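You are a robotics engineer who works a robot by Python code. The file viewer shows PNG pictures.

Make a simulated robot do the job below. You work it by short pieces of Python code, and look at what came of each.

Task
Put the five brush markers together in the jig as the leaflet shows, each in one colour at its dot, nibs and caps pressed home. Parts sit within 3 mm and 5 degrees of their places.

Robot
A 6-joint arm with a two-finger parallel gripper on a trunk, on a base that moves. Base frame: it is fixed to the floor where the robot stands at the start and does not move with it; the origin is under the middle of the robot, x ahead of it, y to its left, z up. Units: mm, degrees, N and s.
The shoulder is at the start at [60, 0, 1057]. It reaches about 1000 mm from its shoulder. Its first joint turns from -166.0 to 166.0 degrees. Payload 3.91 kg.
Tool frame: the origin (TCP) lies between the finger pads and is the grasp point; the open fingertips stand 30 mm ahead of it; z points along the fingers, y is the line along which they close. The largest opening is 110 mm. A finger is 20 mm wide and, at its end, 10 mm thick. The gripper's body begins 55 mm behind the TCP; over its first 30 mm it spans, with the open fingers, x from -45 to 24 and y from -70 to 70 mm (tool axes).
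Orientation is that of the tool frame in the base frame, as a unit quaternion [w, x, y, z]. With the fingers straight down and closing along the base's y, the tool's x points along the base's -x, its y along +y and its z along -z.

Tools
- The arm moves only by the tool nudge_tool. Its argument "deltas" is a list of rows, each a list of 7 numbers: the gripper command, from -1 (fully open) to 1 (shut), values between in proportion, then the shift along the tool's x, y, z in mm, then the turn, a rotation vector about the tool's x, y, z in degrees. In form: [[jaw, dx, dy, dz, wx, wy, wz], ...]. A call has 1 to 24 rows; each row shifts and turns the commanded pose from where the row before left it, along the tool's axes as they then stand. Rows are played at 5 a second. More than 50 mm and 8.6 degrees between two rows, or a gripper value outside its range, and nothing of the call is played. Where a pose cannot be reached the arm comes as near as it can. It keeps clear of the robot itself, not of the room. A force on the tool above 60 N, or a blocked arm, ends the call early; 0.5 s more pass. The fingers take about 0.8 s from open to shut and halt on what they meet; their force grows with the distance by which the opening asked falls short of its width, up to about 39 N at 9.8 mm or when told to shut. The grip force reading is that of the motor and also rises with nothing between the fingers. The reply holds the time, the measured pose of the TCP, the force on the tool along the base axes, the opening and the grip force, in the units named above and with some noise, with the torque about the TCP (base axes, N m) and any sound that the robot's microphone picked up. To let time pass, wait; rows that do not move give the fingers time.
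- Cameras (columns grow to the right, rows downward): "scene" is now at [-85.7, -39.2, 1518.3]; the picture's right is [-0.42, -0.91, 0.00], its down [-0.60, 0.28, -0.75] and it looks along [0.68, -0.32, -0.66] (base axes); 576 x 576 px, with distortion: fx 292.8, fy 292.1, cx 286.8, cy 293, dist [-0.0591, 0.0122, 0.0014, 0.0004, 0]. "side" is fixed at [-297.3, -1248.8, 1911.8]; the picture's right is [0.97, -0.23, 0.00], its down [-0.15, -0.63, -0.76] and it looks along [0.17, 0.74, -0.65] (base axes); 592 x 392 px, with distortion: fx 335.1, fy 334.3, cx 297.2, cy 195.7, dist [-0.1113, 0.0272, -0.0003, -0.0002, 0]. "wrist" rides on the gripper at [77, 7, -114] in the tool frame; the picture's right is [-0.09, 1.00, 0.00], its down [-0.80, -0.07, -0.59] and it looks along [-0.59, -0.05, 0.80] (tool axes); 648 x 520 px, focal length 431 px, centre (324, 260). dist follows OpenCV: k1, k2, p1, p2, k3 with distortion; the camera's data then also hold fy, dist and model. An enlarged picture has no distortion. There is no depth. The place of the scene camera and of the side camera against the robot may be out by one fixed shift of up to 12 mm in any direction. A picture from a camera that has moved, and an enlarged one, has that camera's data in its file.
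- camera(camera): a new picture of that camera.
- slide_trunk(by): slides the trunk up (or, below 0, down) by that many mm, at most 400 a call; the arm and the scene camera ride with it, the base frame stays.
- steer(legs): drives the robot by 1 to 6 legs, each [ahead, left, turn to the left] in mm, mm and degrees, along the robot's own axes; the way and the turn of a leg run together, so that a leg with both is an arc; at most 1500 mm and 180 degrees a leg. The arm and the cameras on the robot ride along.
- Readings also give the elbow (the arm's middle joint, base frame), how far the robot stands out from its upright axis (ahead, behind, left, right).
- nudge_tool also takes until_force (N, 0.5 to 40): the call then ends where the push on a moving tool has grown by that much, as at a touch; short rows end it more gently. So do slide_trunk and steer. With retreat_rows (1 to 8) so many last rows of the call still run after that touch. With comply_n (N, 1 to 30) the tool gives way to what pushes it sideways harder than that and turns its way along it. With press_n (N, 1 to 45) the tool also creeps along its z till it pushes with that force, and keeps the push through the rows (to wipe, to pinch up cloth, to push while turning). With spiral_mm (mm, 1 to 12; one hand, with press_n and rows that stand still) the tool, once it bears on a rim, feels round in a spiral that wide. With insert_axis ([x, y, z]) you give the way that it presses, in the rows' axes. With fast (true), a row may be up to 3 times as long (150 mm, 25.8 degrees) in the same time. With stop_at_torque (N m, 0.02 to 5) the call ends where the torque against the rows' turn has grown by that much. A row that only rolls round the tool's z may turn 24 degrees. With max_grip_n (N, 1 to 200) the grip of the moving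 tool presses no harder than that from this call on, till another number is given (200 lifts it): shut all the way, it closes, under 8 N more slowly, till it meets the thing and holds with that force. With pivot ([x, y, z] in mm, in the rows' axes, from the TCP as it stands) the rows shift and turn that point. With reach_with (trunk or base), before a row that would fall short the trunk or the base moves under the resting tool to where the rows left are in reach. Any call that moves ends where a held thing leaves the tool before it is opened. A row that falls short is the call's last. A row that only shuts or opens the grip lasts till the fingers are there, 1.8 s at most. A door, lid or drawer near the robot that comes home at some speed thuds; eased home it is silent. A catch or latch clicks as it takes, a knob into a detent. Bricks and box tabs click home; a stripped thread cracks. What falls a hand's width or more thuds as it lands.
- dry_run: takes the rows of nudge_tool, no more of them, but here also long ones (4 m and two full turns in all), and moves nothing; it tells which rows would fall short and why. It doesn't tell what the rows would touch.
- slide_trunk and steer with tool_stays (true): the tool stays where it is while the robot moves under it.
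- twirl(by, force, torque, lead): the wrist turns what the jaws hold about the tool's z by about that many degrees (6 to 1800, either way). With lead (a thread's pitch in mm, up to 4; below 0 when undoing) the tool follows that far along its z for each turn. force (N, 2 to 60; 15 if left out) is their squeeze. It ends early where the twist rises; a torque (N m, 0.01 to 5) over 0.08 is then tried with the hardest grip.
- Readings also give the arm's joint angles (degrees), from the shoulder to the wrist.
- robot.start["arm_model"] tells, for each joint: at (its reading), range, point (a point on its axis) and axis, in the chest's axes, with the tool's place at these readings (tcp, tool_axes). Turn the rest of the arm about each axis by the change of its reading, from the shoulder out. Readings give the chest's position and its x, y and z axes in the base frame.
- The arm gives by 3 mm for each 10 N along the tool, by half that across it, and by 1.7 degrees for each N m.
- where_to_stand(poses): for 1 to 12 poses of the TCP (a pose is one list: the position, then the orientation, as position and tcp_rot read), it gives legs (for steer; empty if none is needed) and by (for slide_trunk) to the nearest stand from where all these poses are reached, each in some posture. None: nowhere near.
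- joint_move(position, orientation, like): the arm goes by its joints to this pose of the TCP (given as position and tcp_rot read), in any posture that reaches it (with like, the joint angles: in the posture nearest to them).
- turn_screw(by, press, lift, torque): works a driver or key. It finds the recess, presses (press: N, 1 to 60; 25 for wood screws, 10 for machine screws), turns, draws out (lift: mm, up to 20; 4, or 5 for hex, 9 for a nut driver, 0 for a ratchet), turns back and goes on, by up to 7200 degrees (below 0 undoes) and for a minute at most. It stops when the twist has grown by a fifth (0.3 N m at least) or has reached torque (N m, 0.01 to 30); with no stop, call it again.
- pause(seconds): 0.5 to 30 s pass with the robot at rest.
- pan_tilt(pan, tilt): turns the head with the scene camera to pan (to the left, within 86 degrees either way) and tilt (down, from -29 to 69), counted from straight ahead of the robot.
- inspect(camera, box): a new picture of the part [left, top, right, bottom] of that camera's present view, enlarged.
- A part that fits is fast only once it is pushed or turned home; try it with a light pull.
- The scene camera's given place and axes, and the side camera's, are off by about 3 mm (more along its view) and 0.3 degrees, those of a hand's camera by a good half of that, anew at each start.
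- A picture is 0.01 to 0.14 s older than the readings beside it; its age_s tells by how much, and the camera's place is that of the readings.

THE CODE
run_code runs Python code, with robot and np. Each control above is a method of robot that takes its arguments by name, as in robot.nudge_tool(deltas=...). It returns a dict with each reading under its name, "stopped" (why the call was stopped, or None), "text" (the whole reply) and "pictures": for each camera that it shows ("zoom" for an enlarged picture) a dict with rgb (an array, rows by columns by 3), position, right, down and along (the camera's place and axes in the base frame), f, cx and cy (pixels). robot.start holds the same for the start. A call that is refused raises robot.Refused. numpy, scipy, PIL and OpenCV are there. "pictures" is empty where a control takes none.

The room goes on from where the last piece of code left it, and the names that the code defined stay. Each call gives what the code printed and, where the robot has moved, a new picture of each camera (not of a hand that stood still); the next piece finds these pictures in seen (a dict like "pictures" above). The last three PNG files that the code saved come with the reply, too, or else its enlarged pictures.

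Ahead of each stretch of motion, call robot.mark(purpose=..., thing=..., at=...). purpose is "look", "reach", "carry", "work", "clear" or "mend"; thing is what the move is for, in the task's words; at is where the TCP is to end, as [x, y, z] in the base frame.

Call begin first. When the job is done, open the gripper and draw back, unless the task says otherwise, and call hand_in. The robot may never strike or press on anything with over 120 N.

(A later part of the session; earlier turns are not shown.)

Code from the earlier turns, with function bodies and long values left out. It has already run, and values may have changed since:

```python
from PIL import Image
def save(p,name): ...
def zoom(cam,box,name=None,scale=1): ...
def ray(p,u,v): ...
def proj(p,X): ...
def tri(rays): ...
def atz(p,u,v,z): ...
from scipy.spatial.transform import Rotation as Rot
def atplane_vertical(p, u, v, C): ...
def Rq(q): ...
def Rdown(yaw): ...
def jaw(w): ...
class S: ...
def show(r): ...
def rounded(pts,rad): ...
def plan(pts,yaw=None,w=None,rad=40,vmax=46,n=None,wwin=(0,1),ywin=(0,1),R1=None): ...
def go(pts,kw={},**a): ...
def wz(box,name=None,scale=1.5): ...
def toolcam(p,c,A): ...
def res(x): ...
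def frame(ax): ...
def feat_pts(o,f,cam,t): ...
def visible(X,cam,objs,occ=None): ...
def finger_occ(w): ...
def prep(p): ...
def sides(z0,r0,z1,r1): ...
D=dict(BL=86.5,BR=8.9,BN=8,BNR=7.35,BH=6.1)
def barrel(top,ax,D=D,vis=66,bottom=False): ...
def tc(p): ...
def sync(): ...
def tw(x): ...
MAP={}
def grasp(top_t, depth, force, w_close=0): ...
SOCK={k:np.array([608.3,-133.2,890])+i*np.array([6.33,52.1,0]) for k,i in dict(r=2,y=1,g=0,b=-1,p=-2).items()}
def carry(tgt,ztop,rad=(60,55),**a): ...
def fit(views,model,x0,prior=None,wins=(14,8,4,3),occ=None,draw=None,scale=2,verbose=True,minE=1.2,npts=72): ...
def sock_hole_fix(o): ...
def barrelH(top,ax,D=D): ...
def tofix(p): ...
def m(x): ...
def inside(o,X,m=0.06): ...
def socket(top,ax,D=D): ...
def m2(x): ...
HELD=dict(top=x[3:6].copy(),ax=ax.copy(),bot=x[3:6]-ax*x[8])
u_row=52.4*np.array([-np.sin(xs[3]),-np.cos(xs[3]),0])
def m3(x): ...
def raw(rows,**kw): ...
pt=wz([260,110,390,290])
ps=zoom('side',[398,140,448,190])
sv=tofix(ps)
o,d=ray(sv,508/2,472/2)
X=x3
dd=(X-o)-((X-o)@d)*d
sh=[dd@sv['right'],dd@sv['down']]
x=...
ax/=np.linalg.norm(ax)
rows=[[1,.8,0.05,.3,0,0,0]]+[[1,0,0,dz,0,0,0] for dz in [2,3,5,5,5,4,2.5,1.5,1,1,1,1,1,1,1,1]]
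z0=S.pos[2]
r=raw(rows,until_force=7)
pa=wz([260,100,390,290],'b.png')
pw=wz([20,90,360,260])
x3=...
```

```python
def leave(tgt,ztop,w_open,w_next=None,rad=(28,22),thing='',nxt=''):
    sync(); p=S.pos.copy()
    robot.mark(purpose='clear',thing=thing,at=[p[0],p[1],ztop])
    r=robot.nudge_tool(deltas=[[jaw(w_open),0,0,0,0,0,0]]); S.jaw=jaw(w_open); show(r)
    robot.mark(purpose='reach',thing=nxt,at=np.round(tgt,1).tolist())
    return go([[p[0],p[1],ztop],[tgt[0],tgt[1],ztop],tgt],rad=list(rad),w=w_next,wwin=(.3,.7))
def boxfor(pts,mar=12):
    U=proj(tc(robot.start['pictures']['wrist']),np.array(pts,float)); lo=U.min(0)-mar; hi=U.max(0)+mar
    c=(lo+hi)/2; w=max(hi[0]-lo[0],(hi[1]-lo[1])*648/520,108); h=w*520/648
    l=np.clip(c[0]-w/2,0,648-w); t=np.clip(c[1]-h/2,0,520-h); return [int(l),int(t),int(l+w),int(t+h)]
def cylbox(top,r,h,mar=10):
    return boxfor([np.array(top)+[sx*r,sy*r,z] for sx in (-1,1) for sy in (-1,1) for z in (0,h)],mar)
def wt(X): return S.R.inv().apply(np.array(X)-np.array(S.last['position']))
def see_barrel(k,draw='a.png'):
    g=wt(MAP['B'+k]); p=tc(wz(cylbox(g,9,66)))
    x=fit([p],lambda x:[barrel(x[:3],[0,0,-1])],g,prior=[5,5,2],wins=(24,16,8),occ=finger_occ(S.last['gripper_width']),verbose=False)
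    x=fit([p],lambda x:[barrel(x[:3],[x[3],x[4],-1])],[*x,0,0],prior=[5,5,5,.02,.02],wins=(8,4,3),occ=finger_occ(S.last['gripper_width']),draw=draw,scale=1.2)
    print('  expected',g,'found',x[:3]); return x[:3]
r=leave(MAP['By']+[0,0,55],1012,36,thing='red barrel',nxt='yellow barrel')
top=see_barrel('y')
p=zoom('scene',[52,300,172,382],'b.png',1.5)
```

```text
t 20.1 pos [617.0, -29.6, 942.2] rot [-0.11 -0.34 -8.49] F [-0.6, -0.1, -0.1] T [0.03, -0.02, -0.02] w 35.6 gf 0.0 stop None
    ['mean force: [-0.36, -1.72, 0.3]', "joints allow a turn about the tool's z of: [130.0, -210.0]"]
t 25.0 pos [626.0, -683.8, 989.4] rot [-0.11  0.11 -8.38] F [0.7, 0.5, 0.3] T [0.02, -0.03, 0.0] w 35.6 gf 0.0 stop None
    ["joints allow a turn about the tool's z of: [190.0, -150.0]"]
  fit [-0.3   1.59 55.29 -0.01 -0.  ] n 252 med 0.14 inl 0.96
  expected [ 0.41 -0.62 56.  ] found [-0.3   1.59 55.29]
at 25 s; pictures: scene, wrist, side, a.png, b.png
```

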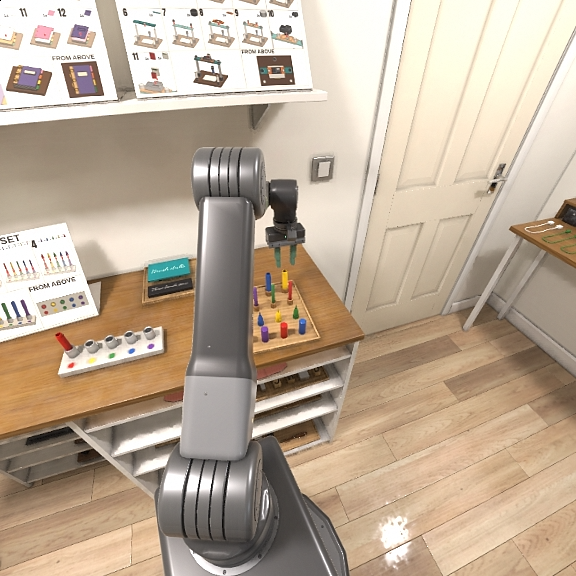

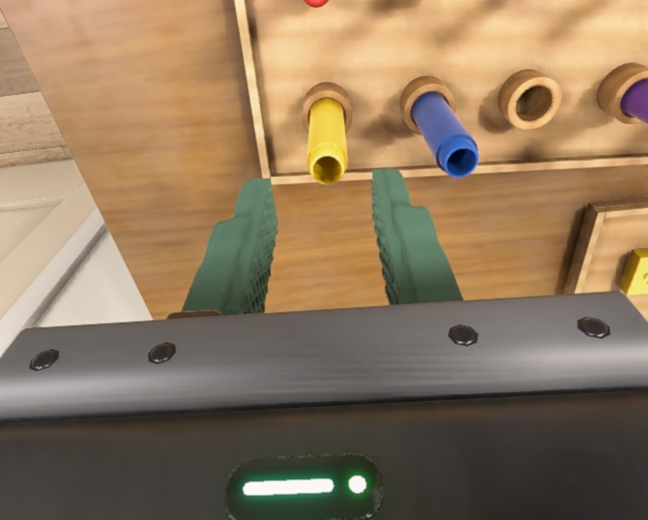

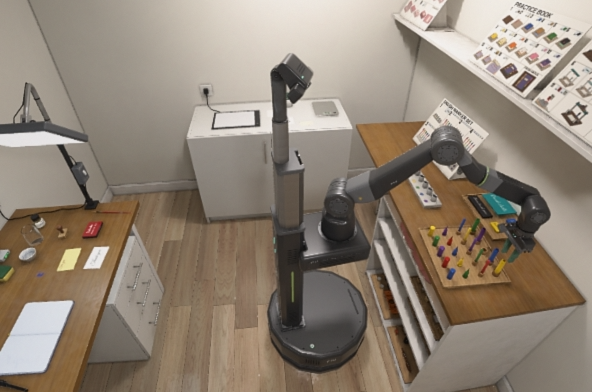

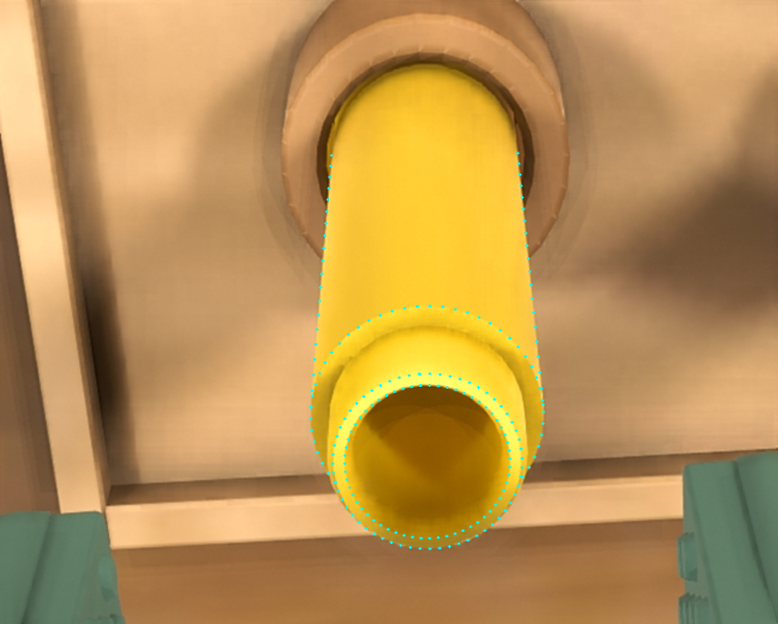

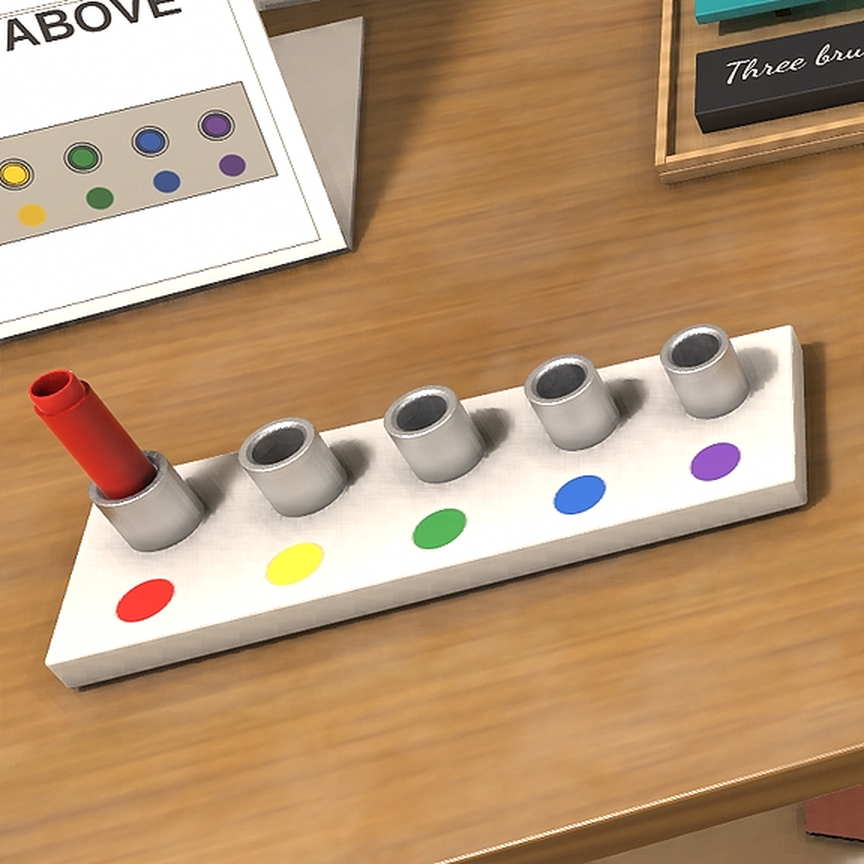

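```python
KI=dict(r=0,y=1,g=2,b=3,p=4)
def pick_barrel(k,top,name):
    sync(); robot.mark(purpose='reach',thing=name,at=tw([top[0],top[1],top[2]+6]).round(1).tolist())
    r=grasp(top,36,15)
    assert 16.5<r['gripper_width']<19 and not r['stopped']
    sync(); tgt=SOCK[k]+[0,0,80+9]
    robot.mark(purpose='carry',thing=name,at=tgt.round(1).tolist())
    return carry(tgt,1048)
def see_sock(k,draw='a.png'):
    i=KI[k]; g=wt(SOCK[k]); w=S.last['gripper_width']
    pa=tc(wz([270,85,378,171])); pt=tc(wz([260,110,390,290]))
    js=[j for j in (i-1,i,i+1) if 0<=j<5]
    pw=tc(wz([140,70,500,220]))
    xb=fit([pt],lambda x:[barrelH(x[:3],[x[3],x[4],-1])],[0,0,-5.5,0,0],prior=[3,1,3,.01,.01],wins=(14,8,4,3),occ=finger_occ(w),verbose=False)
    def oth(x): return [socket(x[:3]+(j-i)*u_row,[0,0,-1]) for j in js]+[dict(barrel(x[:3]+(j-i)*u_row-[0,0,55.5],[0,0,-1]),feats=[]) for j in js if j<i]
    xs_=fit([pw],lambda x:oth(x)+[dict(barrelH(xb[:3],[xb[3],xb[4],-1]),feats=[])],g,prior=[4,4,2],wins=(12,8,4),occ=finger_occ(w),verbose=False)
    x=fit([pa,pt,pw],lambda x:oth(x)+[barrelH(x[3:6],[x[6],x[7],-1])],[*xs_,*xb],prior=[5,5,5,3,3,3,.01,.01],wins=(6,4,3),occ=finger_occ(w),draw=draw,scale=1)
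    ax=np.array([x[6],x[7],-1]);ax/=np.linalg.norm(ax); bot=x[3:6]-ax*D['BL']
    HELD.update(top=x[3:6].copy(),ax=ax,bot=bot)
    print('  expected',g,'socket',x[:3],'bottom',bot,'tilt',np.degrees(x[6:8]),'delta',x[:3]-bot); return x[:3]-bot
r=pick_barrel('y',top,'yellow barrel')
d=see_sock('y')
```

```text
t 27.8 pos [625.0, -682.9, 928.3] rot [ 0.11  0.   -8.38] F [-0.4, 1.0, 0.1] T [0.06, -0.05, 0.02] w 17.5 gf 14.7 stop None
    ['mean force: [0.05, 0.2, -0.22]', "joints allow a turn about the tool's z of: [190.0, -150.0]"]
t 32.6 pos [614.4, -83.8, 980.1] rot [-0.23 -0.11 -8.38] F [0.1, -0.4, -0.1] T [0.02, 0.03, 0.01] w 17.6 gf 14.2 stop None
    ["joints allow a turn about the tool's z of: [130.0, -210.0]"]
  fit [ 2.    0.9  89.41 -0.36 -0.06 -5.18  0.   -0.  ] n 1486 med 0.34 inl 0.9
  expected [ 0.51  0.43 89.19] socket [ 2.    0.9  89.41] bottom [-0.65  0.21 80.62] tilt [ 0.19 -0.18] delta [2.65 0.69 8.78]
at 33 s; pictures: scene, wrist, side, a.png
```

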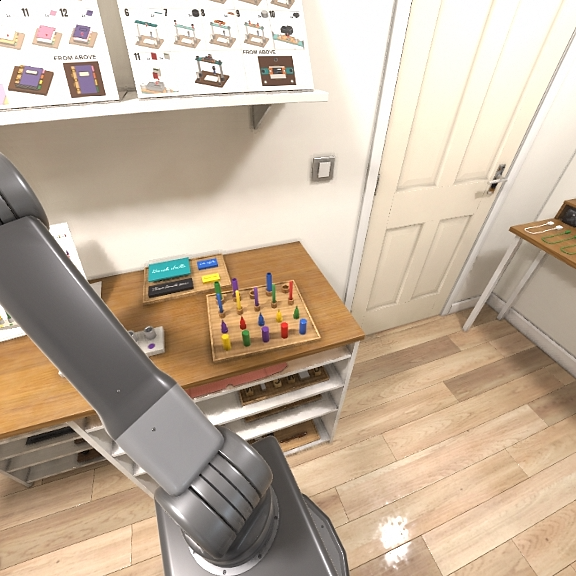

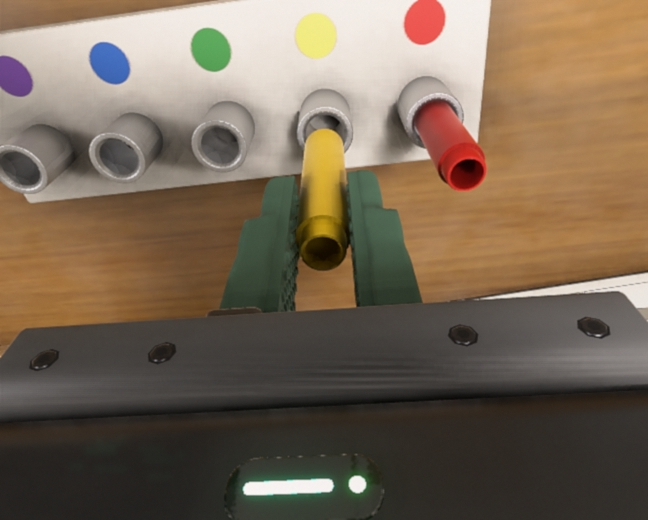

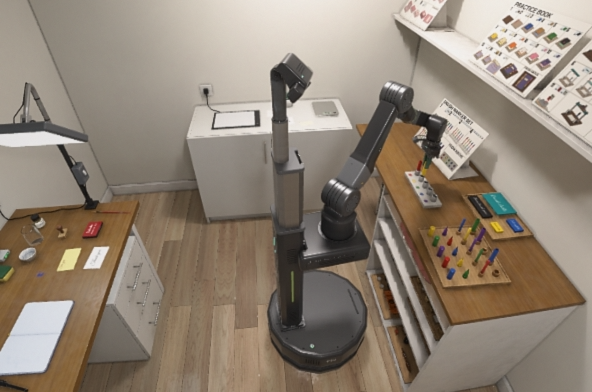

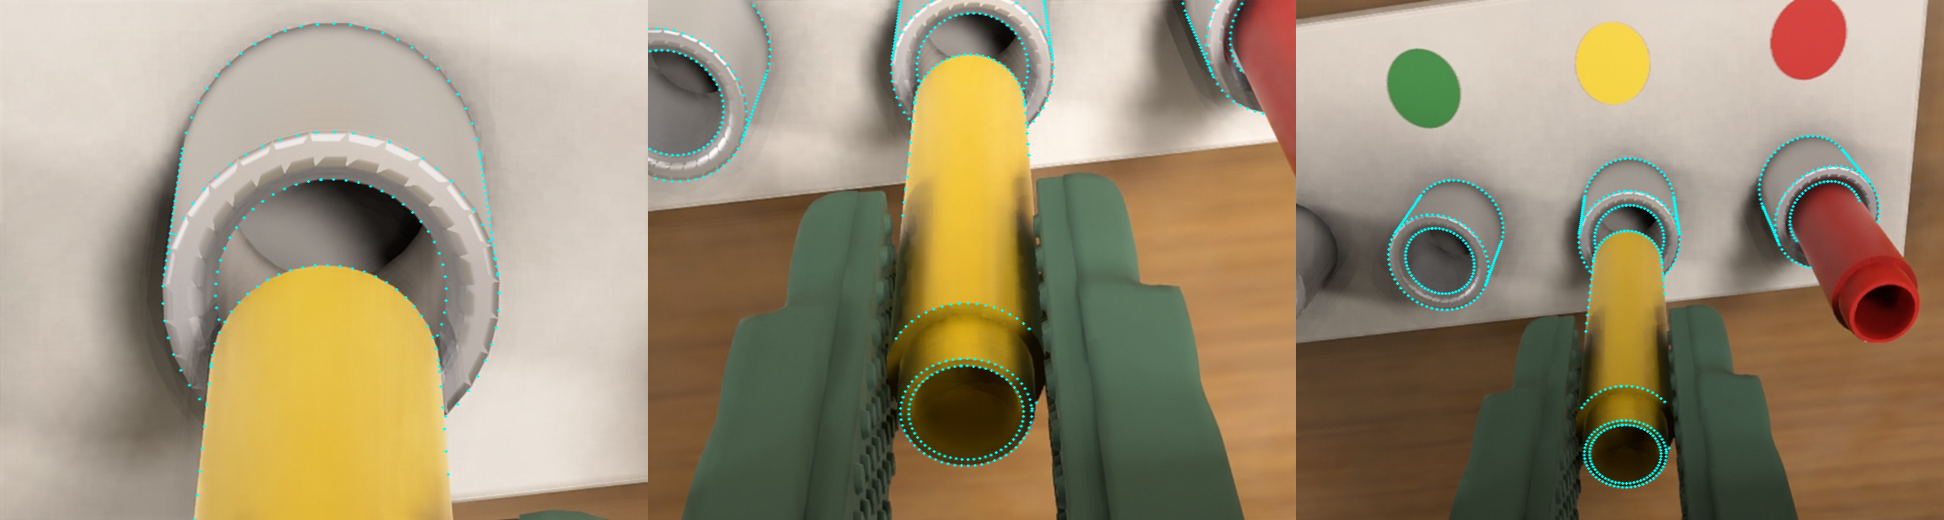

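```python
pw=tc(wz([380,70,540,200])); g=wt(SOCK['r'])+[1.5,.5,0]
x=fit([pw],lambda x:[socket(x[:3],[0,0,-1]),barrel([x[0]+x[4],x[1]+x[5],x[2]-x[3]],[x[6],x[7],-1],vis=52)],[*g,55.5,0,0,0,0],prior=[5,5,5,3,1,1,.02,.02],wins=(12,8,4,3),draw='b.png',scale=1.2)
def put_barrel(k,d,name):
    sync(); robot.mark(purpose='carry',thing=name,at=tw(d+[0,0,30.5]).round(1).tolist())
    a=max(1.0,(d[2]-3)/2)
    rows=[[1,d[0]*.6,d[1]*.6,a*.8,0,0,0],[1,d[0]*.4,d[1]*.4,a*1.2,0,0,0]]+[[1,0,0,dz,0,0,0] for dz in [d[2]-2*a,2.5,3.5,5,5,5,4,2.5,1.5,1.2,1.2,1.2,1.2,1.2,1.2]]
    z0=S.pos[2]; r=raw(rows,until_force=8)
    i=KI[k]; js=[j for j in (i-1,i,i+1) if 0<=j<5]; pw=tc(wz([140,90,500,260]))
    def oth(x): return [socket(x[:3]+(j-i)*u_row,[0,0,-1]) for j in js]+[dict(barrel(x[:3]+(j-i)*u_row-[0,0,55.5],[0,0,-1]),feats=[]) for j in js if j<i]
    x=fit([pw],lambda x:oth(x)+[dict(barrelH(HELD['top'],HELD['ax']),feats=[])],HELD['bot']+[0,0,d[2]-(z0-r['position'][2])],prior=[3,3,3],wins=(10,6,4,3),occ=finger_occ(17.7),draw='a.png',scale=1.5)
    print('  depth',HELD['bot']-x); return (HELD['bot']-x)[2]
dep=put_barrel('y',d,'yellow barrel')
```

```text
fit [ 3.77 53.28 89.33 56.61  0.02  0.1  -0.01  0.  ] n 393 med 0.23 inl 0.92
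t 36.3 pos [612.4, -81.7, 942.4] rot [-0.11 -0.23 -8.38] F [0.2, -1.9, 0.4] T [-0.1, -0.05, -0.01] w 17.6 gf 14.0 stop stopped in row 16: the force on the tool changed by as much as was asked; the commanded pose now lies on the row's line, as far along as the tool got
    ["joints allow a turn about the tool's z of: [130.0, -210.0]", "stopped in row 16: the force on the tool changed by as much as was asked; the commanded pose now lies on the row's line, as far along as the tool got"]
  fit [-0.79 -0.57 51.33] n 500 med 0.27 inl 0.91
  depth [ 0.15  0.78 29.29]
at 36 s; pictures: scene, wrist, side, b.png, a.png
```

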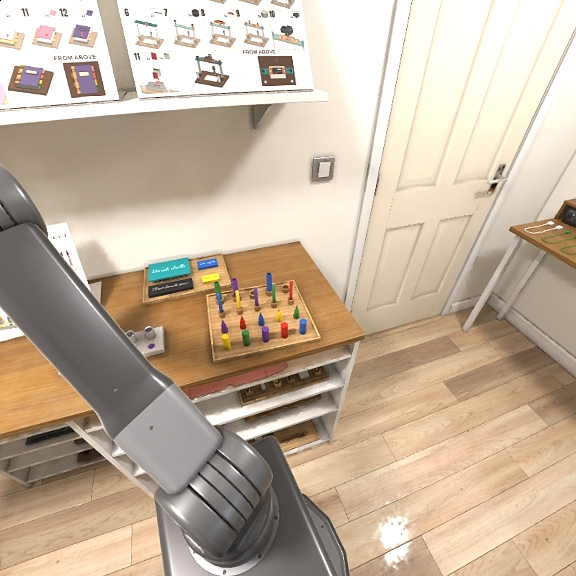

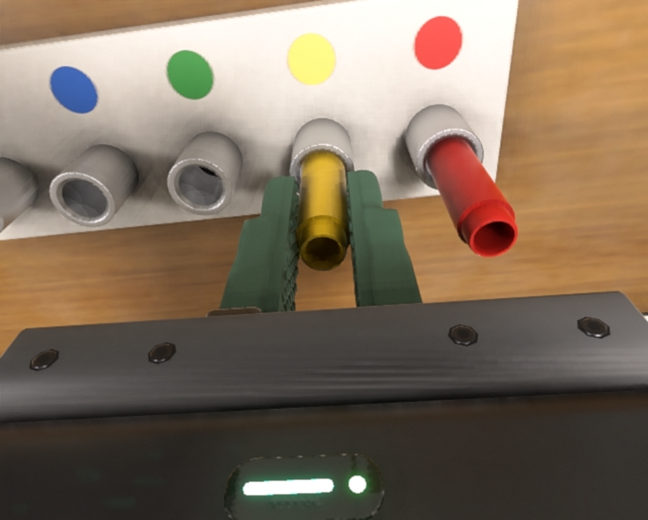

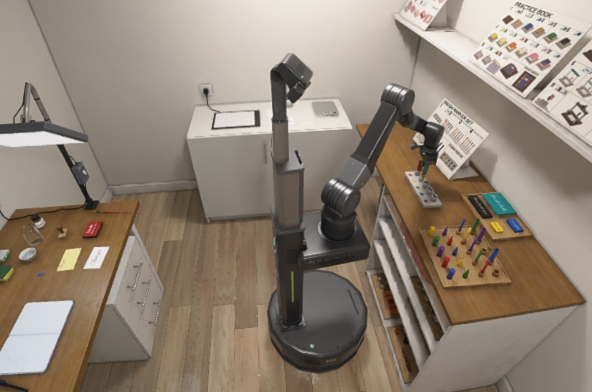

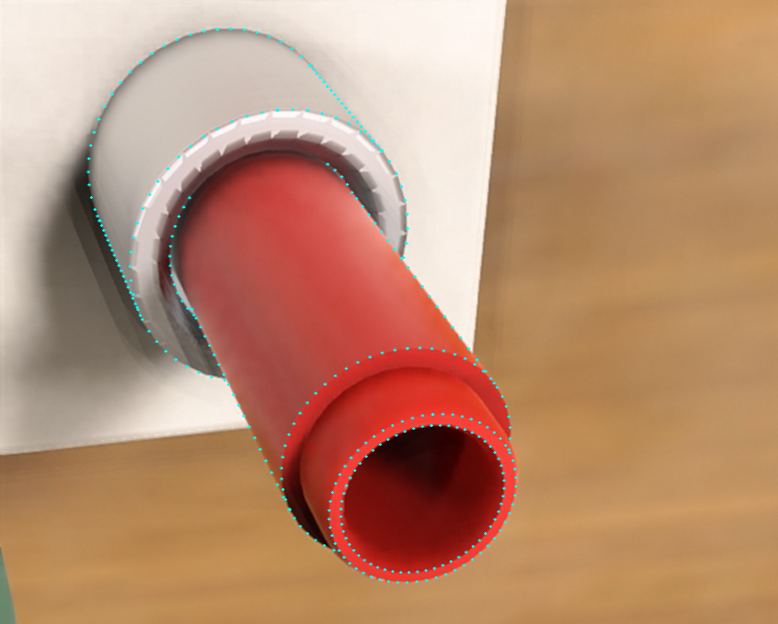

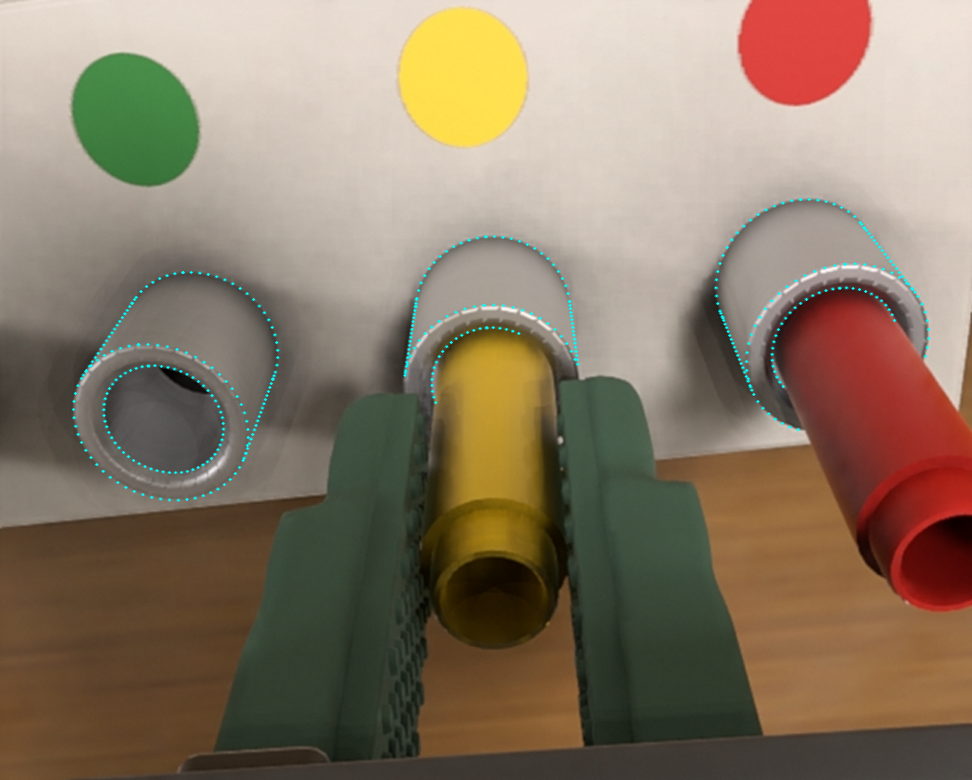

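```python
r=leave(MAP['Bg']+[0,1.5,55],1012,36,thing='yellow barrel',nxt='green barrel')
top=see_barrel('g','b.png')
assert fit.q[2]>.85 and abs(top[0])<6 and abs(top[1])<6
for k in SOCK: SOCK[k]=SOCK[k]+[-1.2,0,0]
r=pick_barrel('g',top,'green barrel')
d=see_sock('g')
```

```text
t 37.0 pos [611.7, -82.5, 942.5] rot [-0.11  0.34 -8.38] F [-0.1, 0.2, -0.6] T [0.0, -0.05, 0.02] w 36.3 gf 0.1 stop None
    ['mean force: [0.61, -0.87, 0.11]', "joints allow a turn about the tool's z of: [130.0, -210.0]"]
t 40.6 pos [662.7, -460.5, 986.5] rot [ 0.    0.34 -8.38] F [-0.2, 0.0, -0.3] T [0.0, -0.05, -0.03] w 36.3 gf 0.1 stop None
    ["joints allow a turn about the tool's z of: [170.0, -170.0]"]
  fit [-1.04 -1.81 52.19 -0.01 -0.  ] n 249 med 0.17 inl 0.96
  expected [-2.28 -2.7  53.1 ] found [-1.04 -1.81 52.19]
t 43.5 pos [664.4, -462.5, 929.0] rot [-0.11  0.23 -8.38] F [-0.2, -0.9, -1.0] T [0.01, -0.02, -0.01] w 17.4 gf 15.4 stop None
    ['mean force: [0.15, -0.1, -0.18]', "joints allow a turn about the tool's z of: [170.0, -170.0]"]
t 47.3 pos [607.7, -137.7, 980.6] rot [-0.23  0.23 -8.38] F [1.4, -0.3, -0.2] T [0.01, 0.02, 0.01] w 17.3 gf 14.2 stop None
    ["joints allow a turn about the tool's z of: [130.0, -200.0]"]
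  fit [-0.17  2.71 89.32 -1.15 -0.06 -4.16 -0.   -0.  ] n 1488 med 0.31 inl 0.89
  expected [ 1.35  2.18 89.69] socket [-0.17  2.71 89.32] bottom [-0.92  0.18 81.64] tilt [-0.16 -0.16] delta [0.74 2.53 7.69]
at 47 s; pictures: scene, wrist, side, b.png, a.png
```

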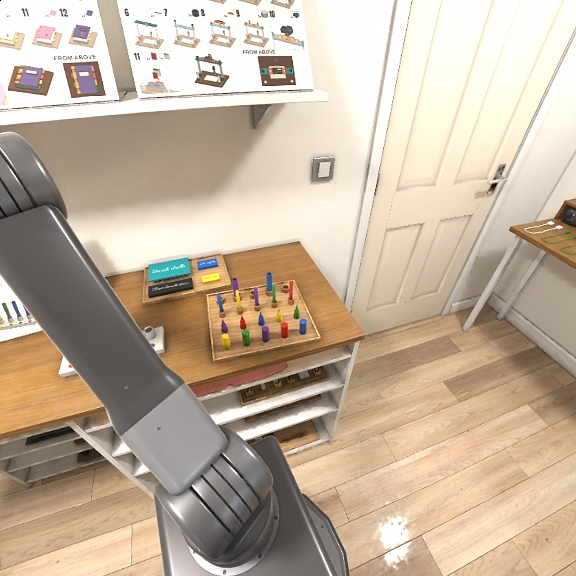

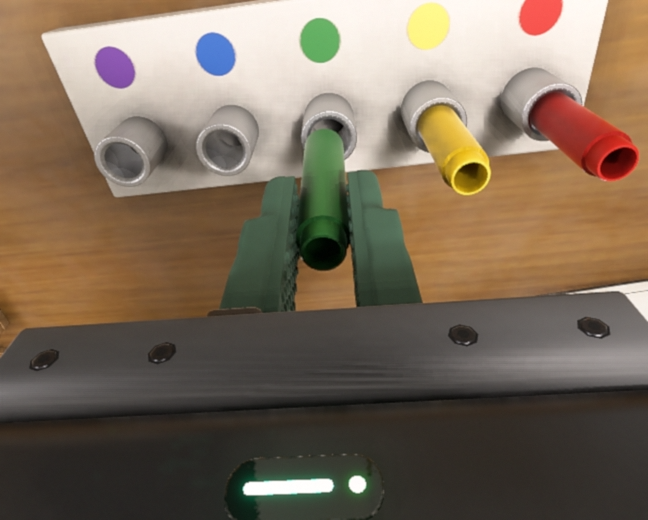

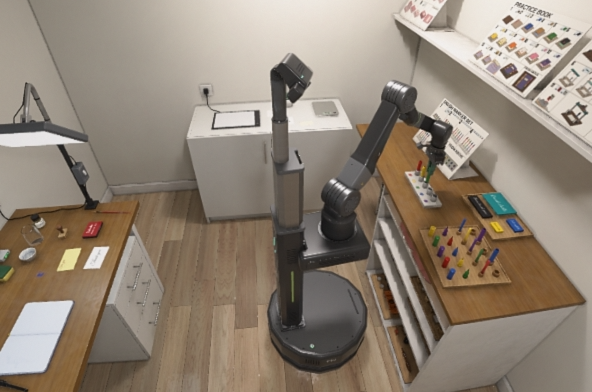

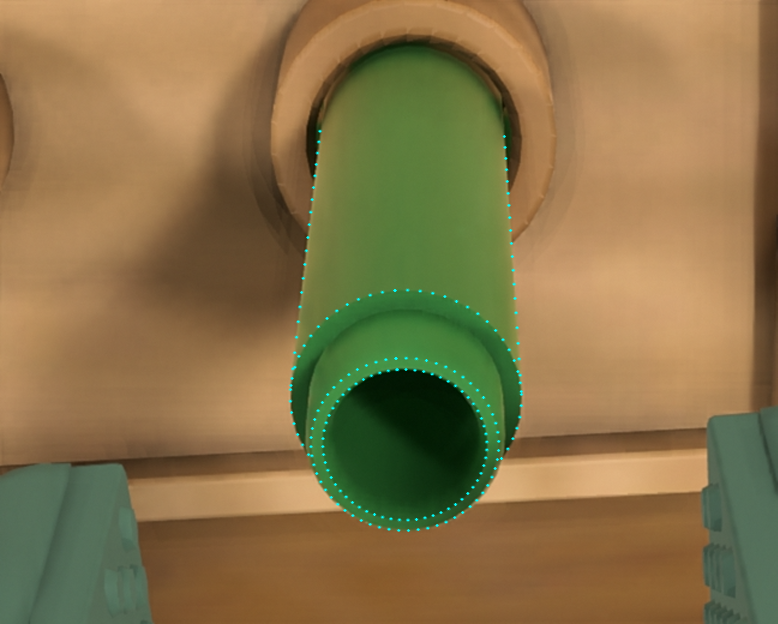

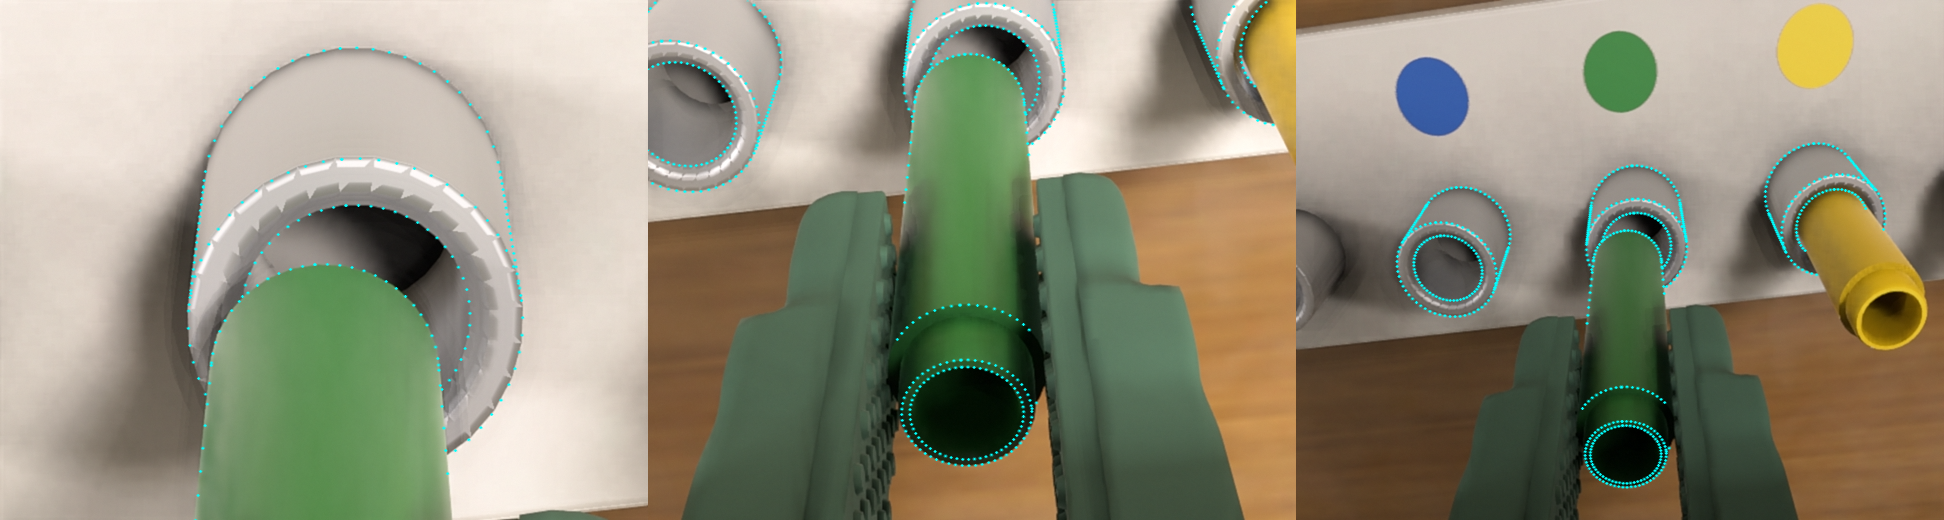

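```python
S.pos=np.array(S.last['position'],float)
def sync(): pass
_show=show
RES=[]
def show(r):
    _show(r); return r
def raw(rows,**kw):
    r=robot.nudge_tool(deltas=[[float(v) for v in q] for q in rows],**kw); S.jaw=rows[-1][0]
    import re
    n=len(rows)
    m_=re.search(r'stopped in row (\d+)',r['stopped'] or '')
    if m_: n=int(m_.group(1))
    for q in rows[:n]: S.pos=S.pos+S.R.apply(q[1:4]); S.R=S.R*Rot.from_rotvec(q[4:7],degrees=True)
    show(r)
    if r['stopped']: S.pos[2]=r['position'][2]
    print('   reading-cmd',np.array(r['position'])-S.pos)
    return r
def go(pts,kw={},**a):
    rows,p,R,j=plan(pts,**a)
    r=robot.nudge_tool(deltas=rows,**kw)
    S.pos=p;S.R=R;S.jaw=j
    if r['stopped']: S.pos=np.array(r['position'],float)
    show(r); print('   reading-cmd',np.array(r['position'])-S.pos); return r
CS={'g':tw(HELD['bot']+d)}
dep=put_barrel('g',d+[0,-.3,0],'green barrel')
```

```text
t 51.2 pos [607.4, -135.8, 942.0] rot [-0.11  0.23 -8.38] F [0.6, 0.4, 0.1] T [0.0, -0.04, 0.01] w 17.3 gf 14.8 stop stopped in row 17: the force on the tool changed by as much as was asked; the commanded pose now lies on the row's line, as far along as the tool got
    ["joints allow a turn about the tool's z of: [130.0, -200.0]", "stopped in row 17: the force on the tool changed by as much as was asked; the commanded pose now lies on the row's line, as far along as the tool got"]
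   reading-cmd [ 0.1  -0.41  0.  ]
  fit [-0.56  0.16 51.96] n 518 med 0.24 inl 0.88
  depth [-0.36  0.01 29.68]
at 51 s; pictures: scene, wrist, side, a.png
```

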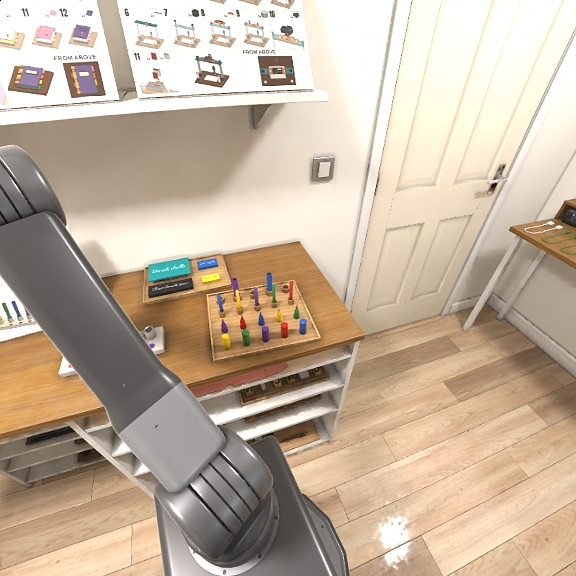

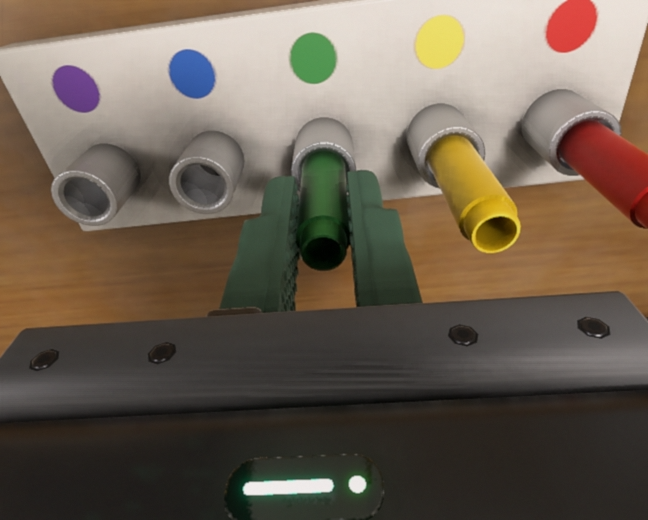

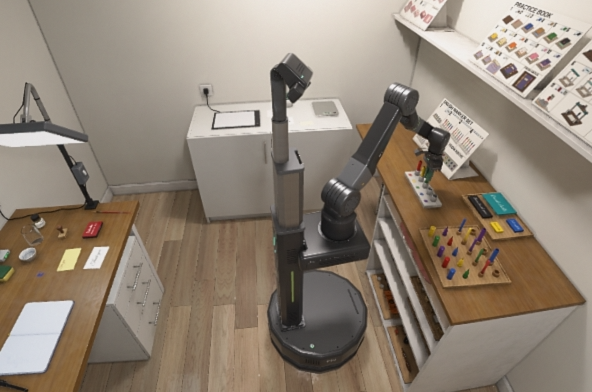

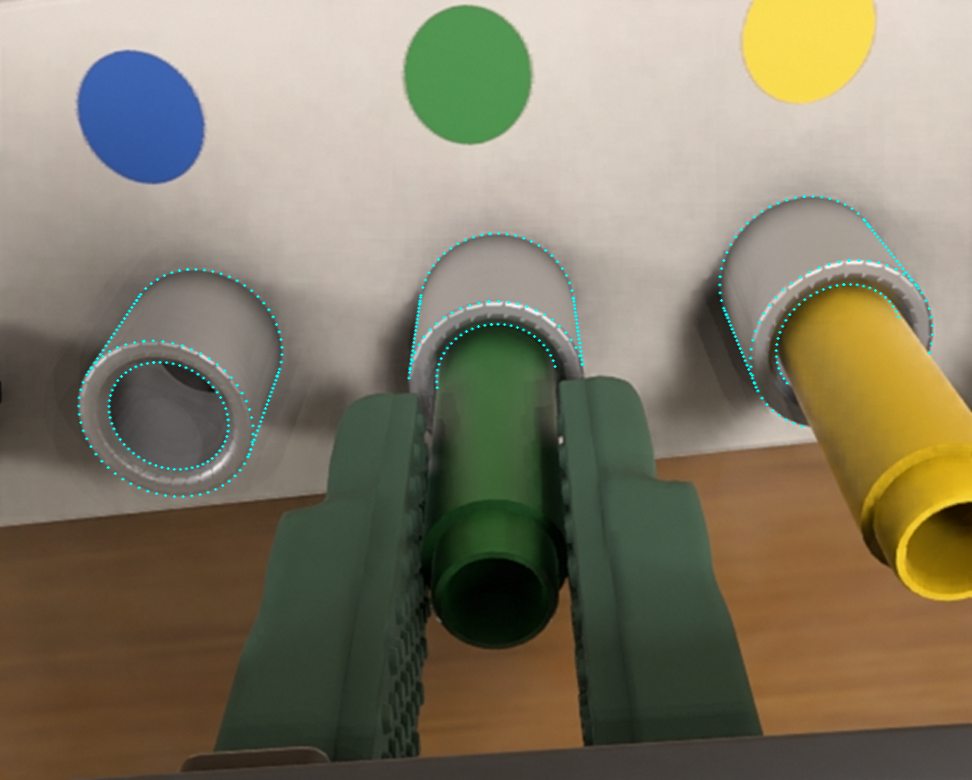

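```python
for k in SOCK: SOCK[k]=tw(np.array([-.56,.16,51.96])+(KI[k]-2)*u_row)
print(SOCK)
r=leave(MAP['Bb']+[0,1.5,55],1012,36,thing='green barrel',nxt='blue barrel')
top=see_barrel('b','b.png')
assert fit.q[2]>.85 and abs(top[0])<6 and abs(top[1])<6
r=pick_barrel('b',top,'blue barrel')
d=see_sock('b')
```

```text
{'r': array([620.03, -31.22, 890.04]), 'y': array([613.95, -83.26, 890.04]), 'g': array([ 607.87, -135.31,  890.04]), 'b': array([ 601.8 , -187.36,  890.04]), 'p': array([ 595.72, -239.4 ,  890.04])}
t 51.7 pos [606.9, -135.3, 942.9] rot [-0.11  0.34 -8.38] F [0.0, 0.0, 0.6] T [0.0, -0.02, 0.04] w 36.4 gf 0.1 stop None
    ['mean force: [0.06, 0.74, 0.41]', "joints allow a turn about the tool's z of: [130.0, -200.0]"]
t 56.1 pos [635.5, -628.8, 986.5] rot [-0.11  0.34 -8.38] F [0.5, -0.7, -0.6] T [0.0, 0.01, 0.0] w 36.4 gf 0.0 stop None
    ["joints allow a turn about the tool's z of: [180.0, -150.0]"]
   reading-cmd [ 0.19 -1.35 -1.9 ]
  fit [-0.13 -0.6  53.11 -0.01 -0.  ] n 253 med 0.15 inl 0.97
  expected [ 0.17 -0.18 53.1 ] found [-0.13 -0.6  53.11]
t 58.8 pos [634.7, -628.1, 928.4] rot [ 0.    0.34 -8.49] F [-1.5, -0.7, 0.2] T [-0.06, 0.03, 0.0] w 17.5 gf 15.3 stop None
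    ['mean force: [0.1, -0.23, -0.05]', "joints allow a turn about the tool's z of: [180.0, -150.0]"]
t 63.0 pos [601.5, -186.1, 978.1] rot [ 0.    0.34 -8.38] F [-0.3, -1.0, -0.4] T [0.02, -0.03, 0.0] w 17.7 gf 14.9 stop None
    ["joints allow a turn about the tool's z of: [140.0, -200.0]"]
   reading-cmd [-0.3   1.26 -0.94]
  fit [ -0.37  -2.2   87.42   5.28   0.22 -16.05  -0.    -0.02] n 1254 med 0.34 inl 0.82
  expected [-0.48 -1.2  88.06] socket [-0.37 -2.2  87.42] bottom [ 5.43  1.95 69.73] tilt [-0.1  -1.15] delta [-5.8  -4.15 17.68]
at 63 s; pictures: scene, wrist, side, b.png, a.png
```

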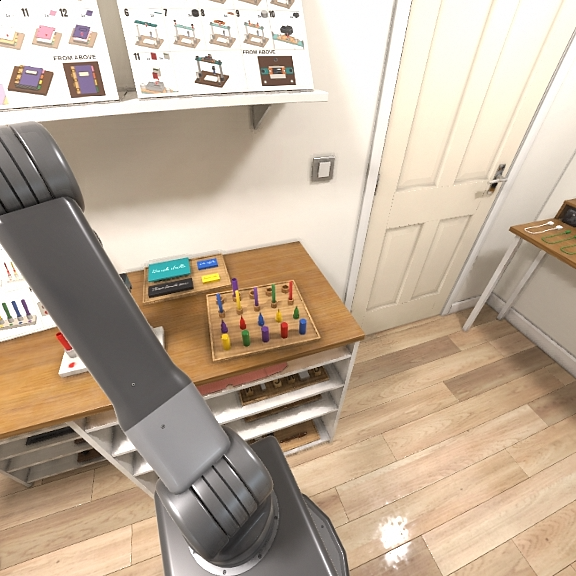

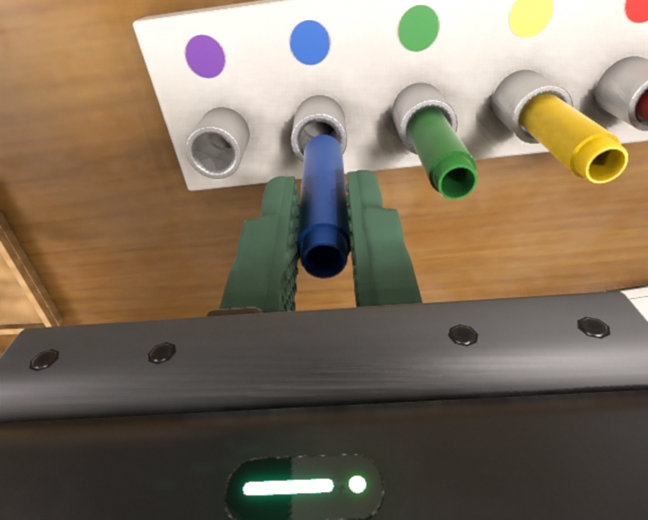

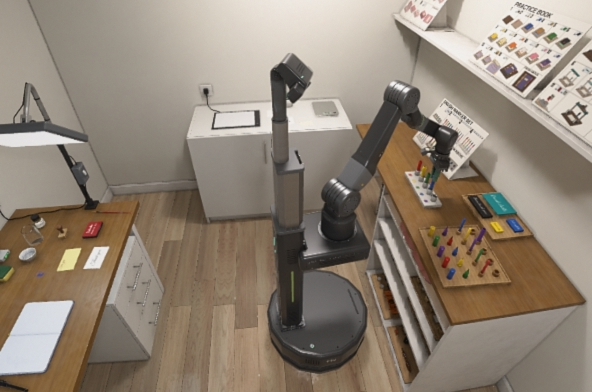

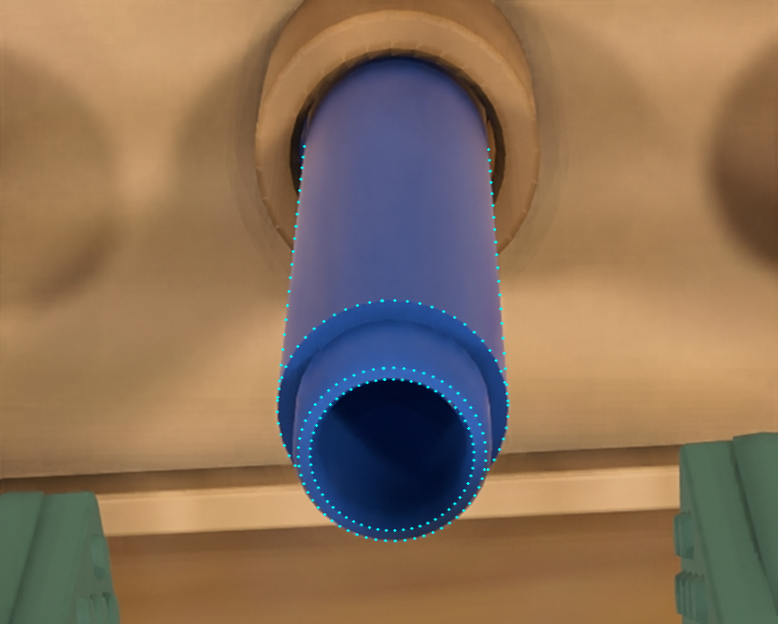

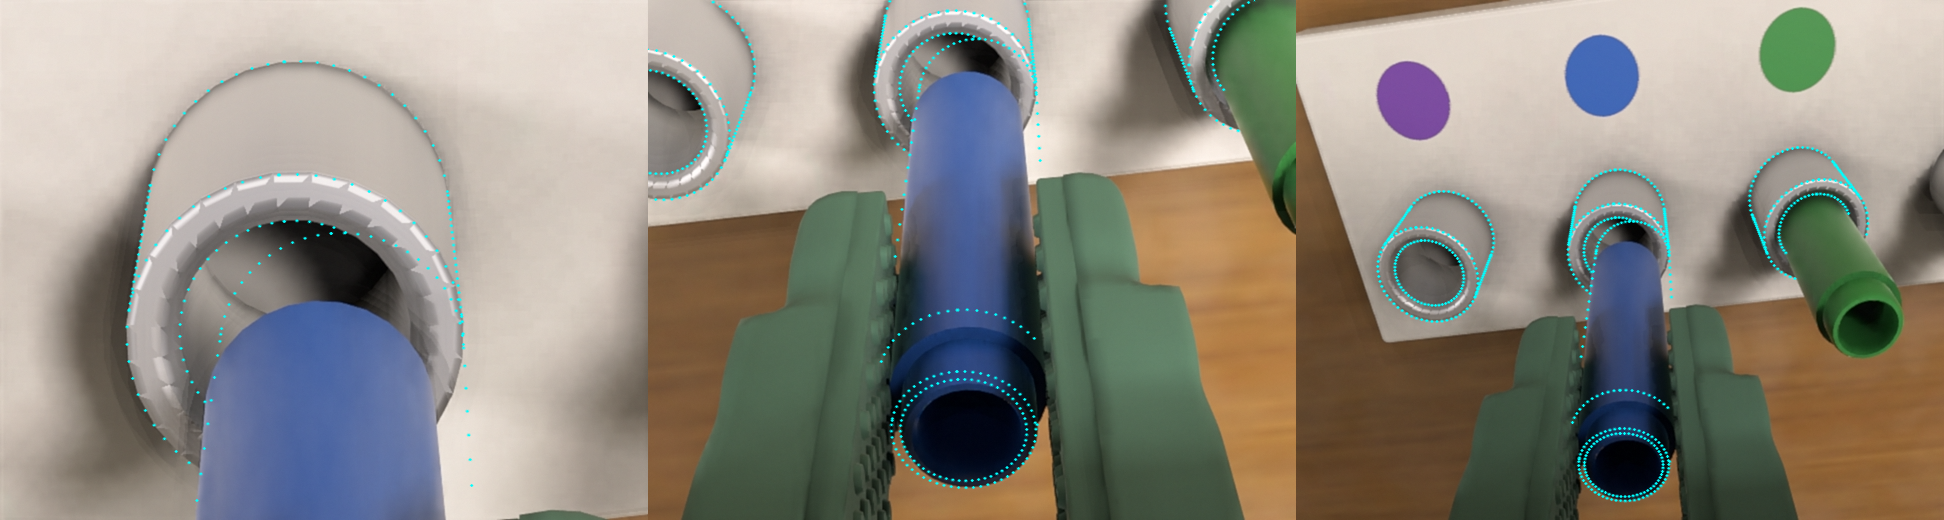

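```python
def multi(views,model,starts,**kw):
    best=None
    for s0 in starts:
        try: x=fit(views,model,s0,verbose=False,**kw)
        except Exception as e: continue
        sc_=fit.q[0]*fit.q[2]/(0.5+fit.q[1])
        if best is None or sc_>best[0]: best=(sc_,x,fit.q)
    fit.q=best[2]; return best[1]
def see_sock(k,draw='a.png'):
    i=KI[k]; g=wt(SOCK[k]); w=S.last['gripper_width']
    pa=tc(wz([270,85,378,171])); pt=tc(wz([260,110,390,290]))
    js=[j for j in (i-1,i,i+1) if 0<=j<5]
    pw=tc(wz([140,70,500,220]))
    xb=multi([pt],lambda x:[barrelH(x[:3],[x[3],x[4],-1])],[[dx,0,-5.5,0,0] for dx in (-4,-2.5,-1,.5,2)],prior=[1,.5,1,.01,.005],wins=(8,5,3),occ=finger_occ(w))
    def oth(x): return [socket(x[:3]+(j-i)*u_row,[0,0,-1]) for j in js]+[dict(barrel(x[:3]+(j-i)*u_row-[0,0,56.5],[0,0,-1]),feats=[]) for j in js if j<i]
    xs_=fit([pw],lambda x:oth(x)+[dict(barrelH(xb[:3],[xb[3],xb[4],-1]),feats=[])],g,prior=[4,4,2],wins=(12,8,4),occ=finger_occ(w),verbose=False)
    x=fit([pa,pt,pw],lambda x:oth(x)+[barrelH(x[3:6],[x[6],x[7],-1])],[*xs_,*xb],prior=[5,5,5,3,3,3,.01,.01],wins=(6,4,3),occ=finger_occ(w),draw=draw,scale=1)
    ax=np.array([x[6],x[7],-1]);ax/=np.linalg.norm(ax); bot=x[3:6]-ax*D['BL']
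    HELD.update(top=x[3:6].copy(),ax=ax,bot=bot)
    print('  expected',g,'socket',x[:3],'bottom',bot,'tilt',np.degrees(x[6:8]),'delta',x[:3]-bot); return x[:3]-bot
d=see_sock('b')
```

```text
fit [-0.37 -2.2  87.44 -3.21  0.   -5.47  0.    0.  ] n 1466 med 0.29 inl 0.89
  expected [-0.48 -1.2  88.06] socket [-0.37 -2.2  87.44] bottom [-3.27 -0.43 80.33] tilt [0.04 0.29] delta [ 2.89 -1.78  7.11]
at 63 s; pictures: a.png
```

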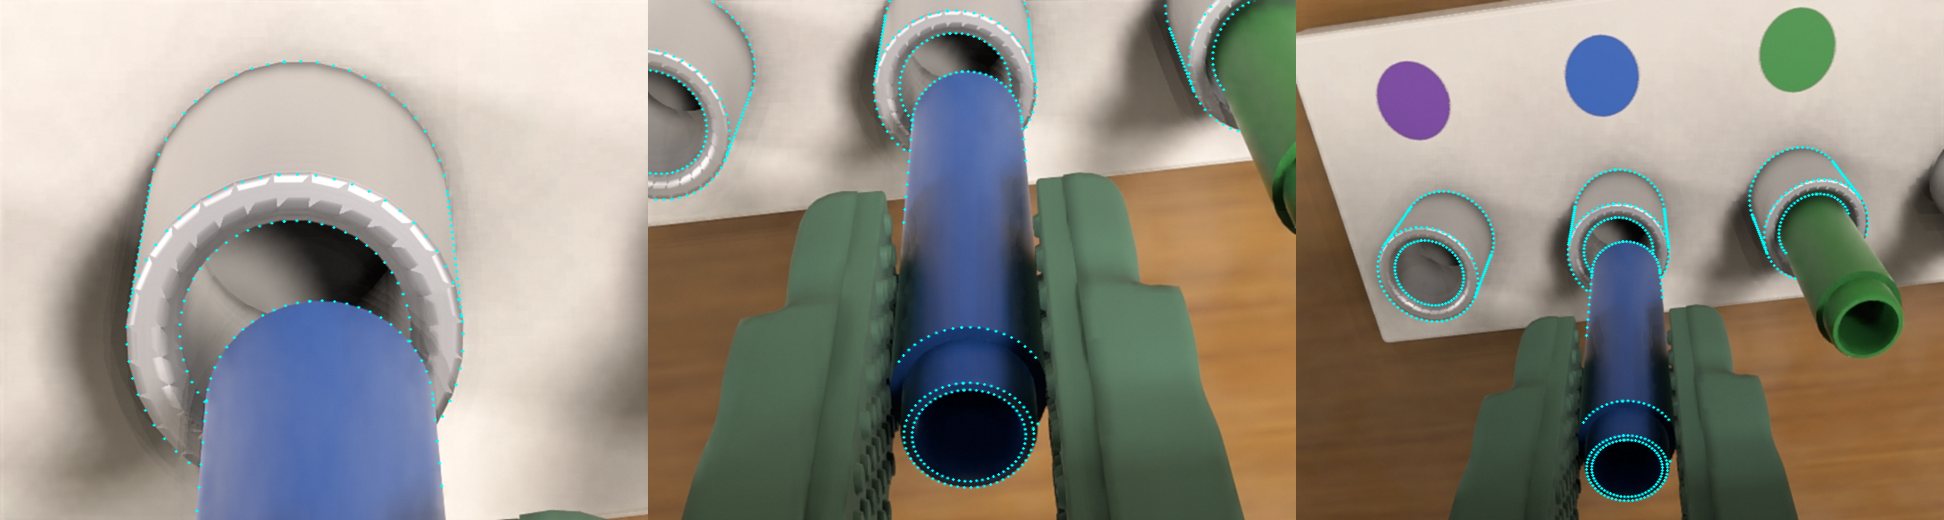

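```python
import time
dep=put_barrel('b',d+[0,-.2,0],'blue barrel')
assert dep>28
r=leave(MAP['Bp']+[0,1.5,55],1012,36,thing='blue barrel',nxt='purple barrel')
top=see_barrel('p',None)
time.sleep(1.5)
top=see_barrel('p','b.png')
print(robot.camera(camera='wrist')['pictures']['wrist']['position'])
```

```text
t 64.8 pos [597.9, -187.8, 969.6] rot [ 0.11  0.23 -8.49] F [-0.3, 1.4, 1.0] T [0.1, 0.01, 0.01] w 17.7 gf 14.9 stop stopped in row 7: the force on the tool changed by as much as was asked; the commanded pose now lies on the row's line, as far along as the tool got
    ["joints allow a turn about the tool's z of: [140.0, -200.0]", "stopped in row 7: the force on the tool changed by as much as was asked; the commanded pose now lies on the row's line, as far along as the tool got"]
   reading-cmd [-0.74  1.09  0.  ]
  fit [-3.61  1.67 79.41] n 499 med 0.34 inl 0.86
  depth [ 0.34 -2.1   0.92]
Traceback (most recent call last):
  File "code32", line 3, in <module>
    assert dep>28
           ^^^^^^
AssertionError
at 65 s; pictures: scene, wrist, side, a.png
```

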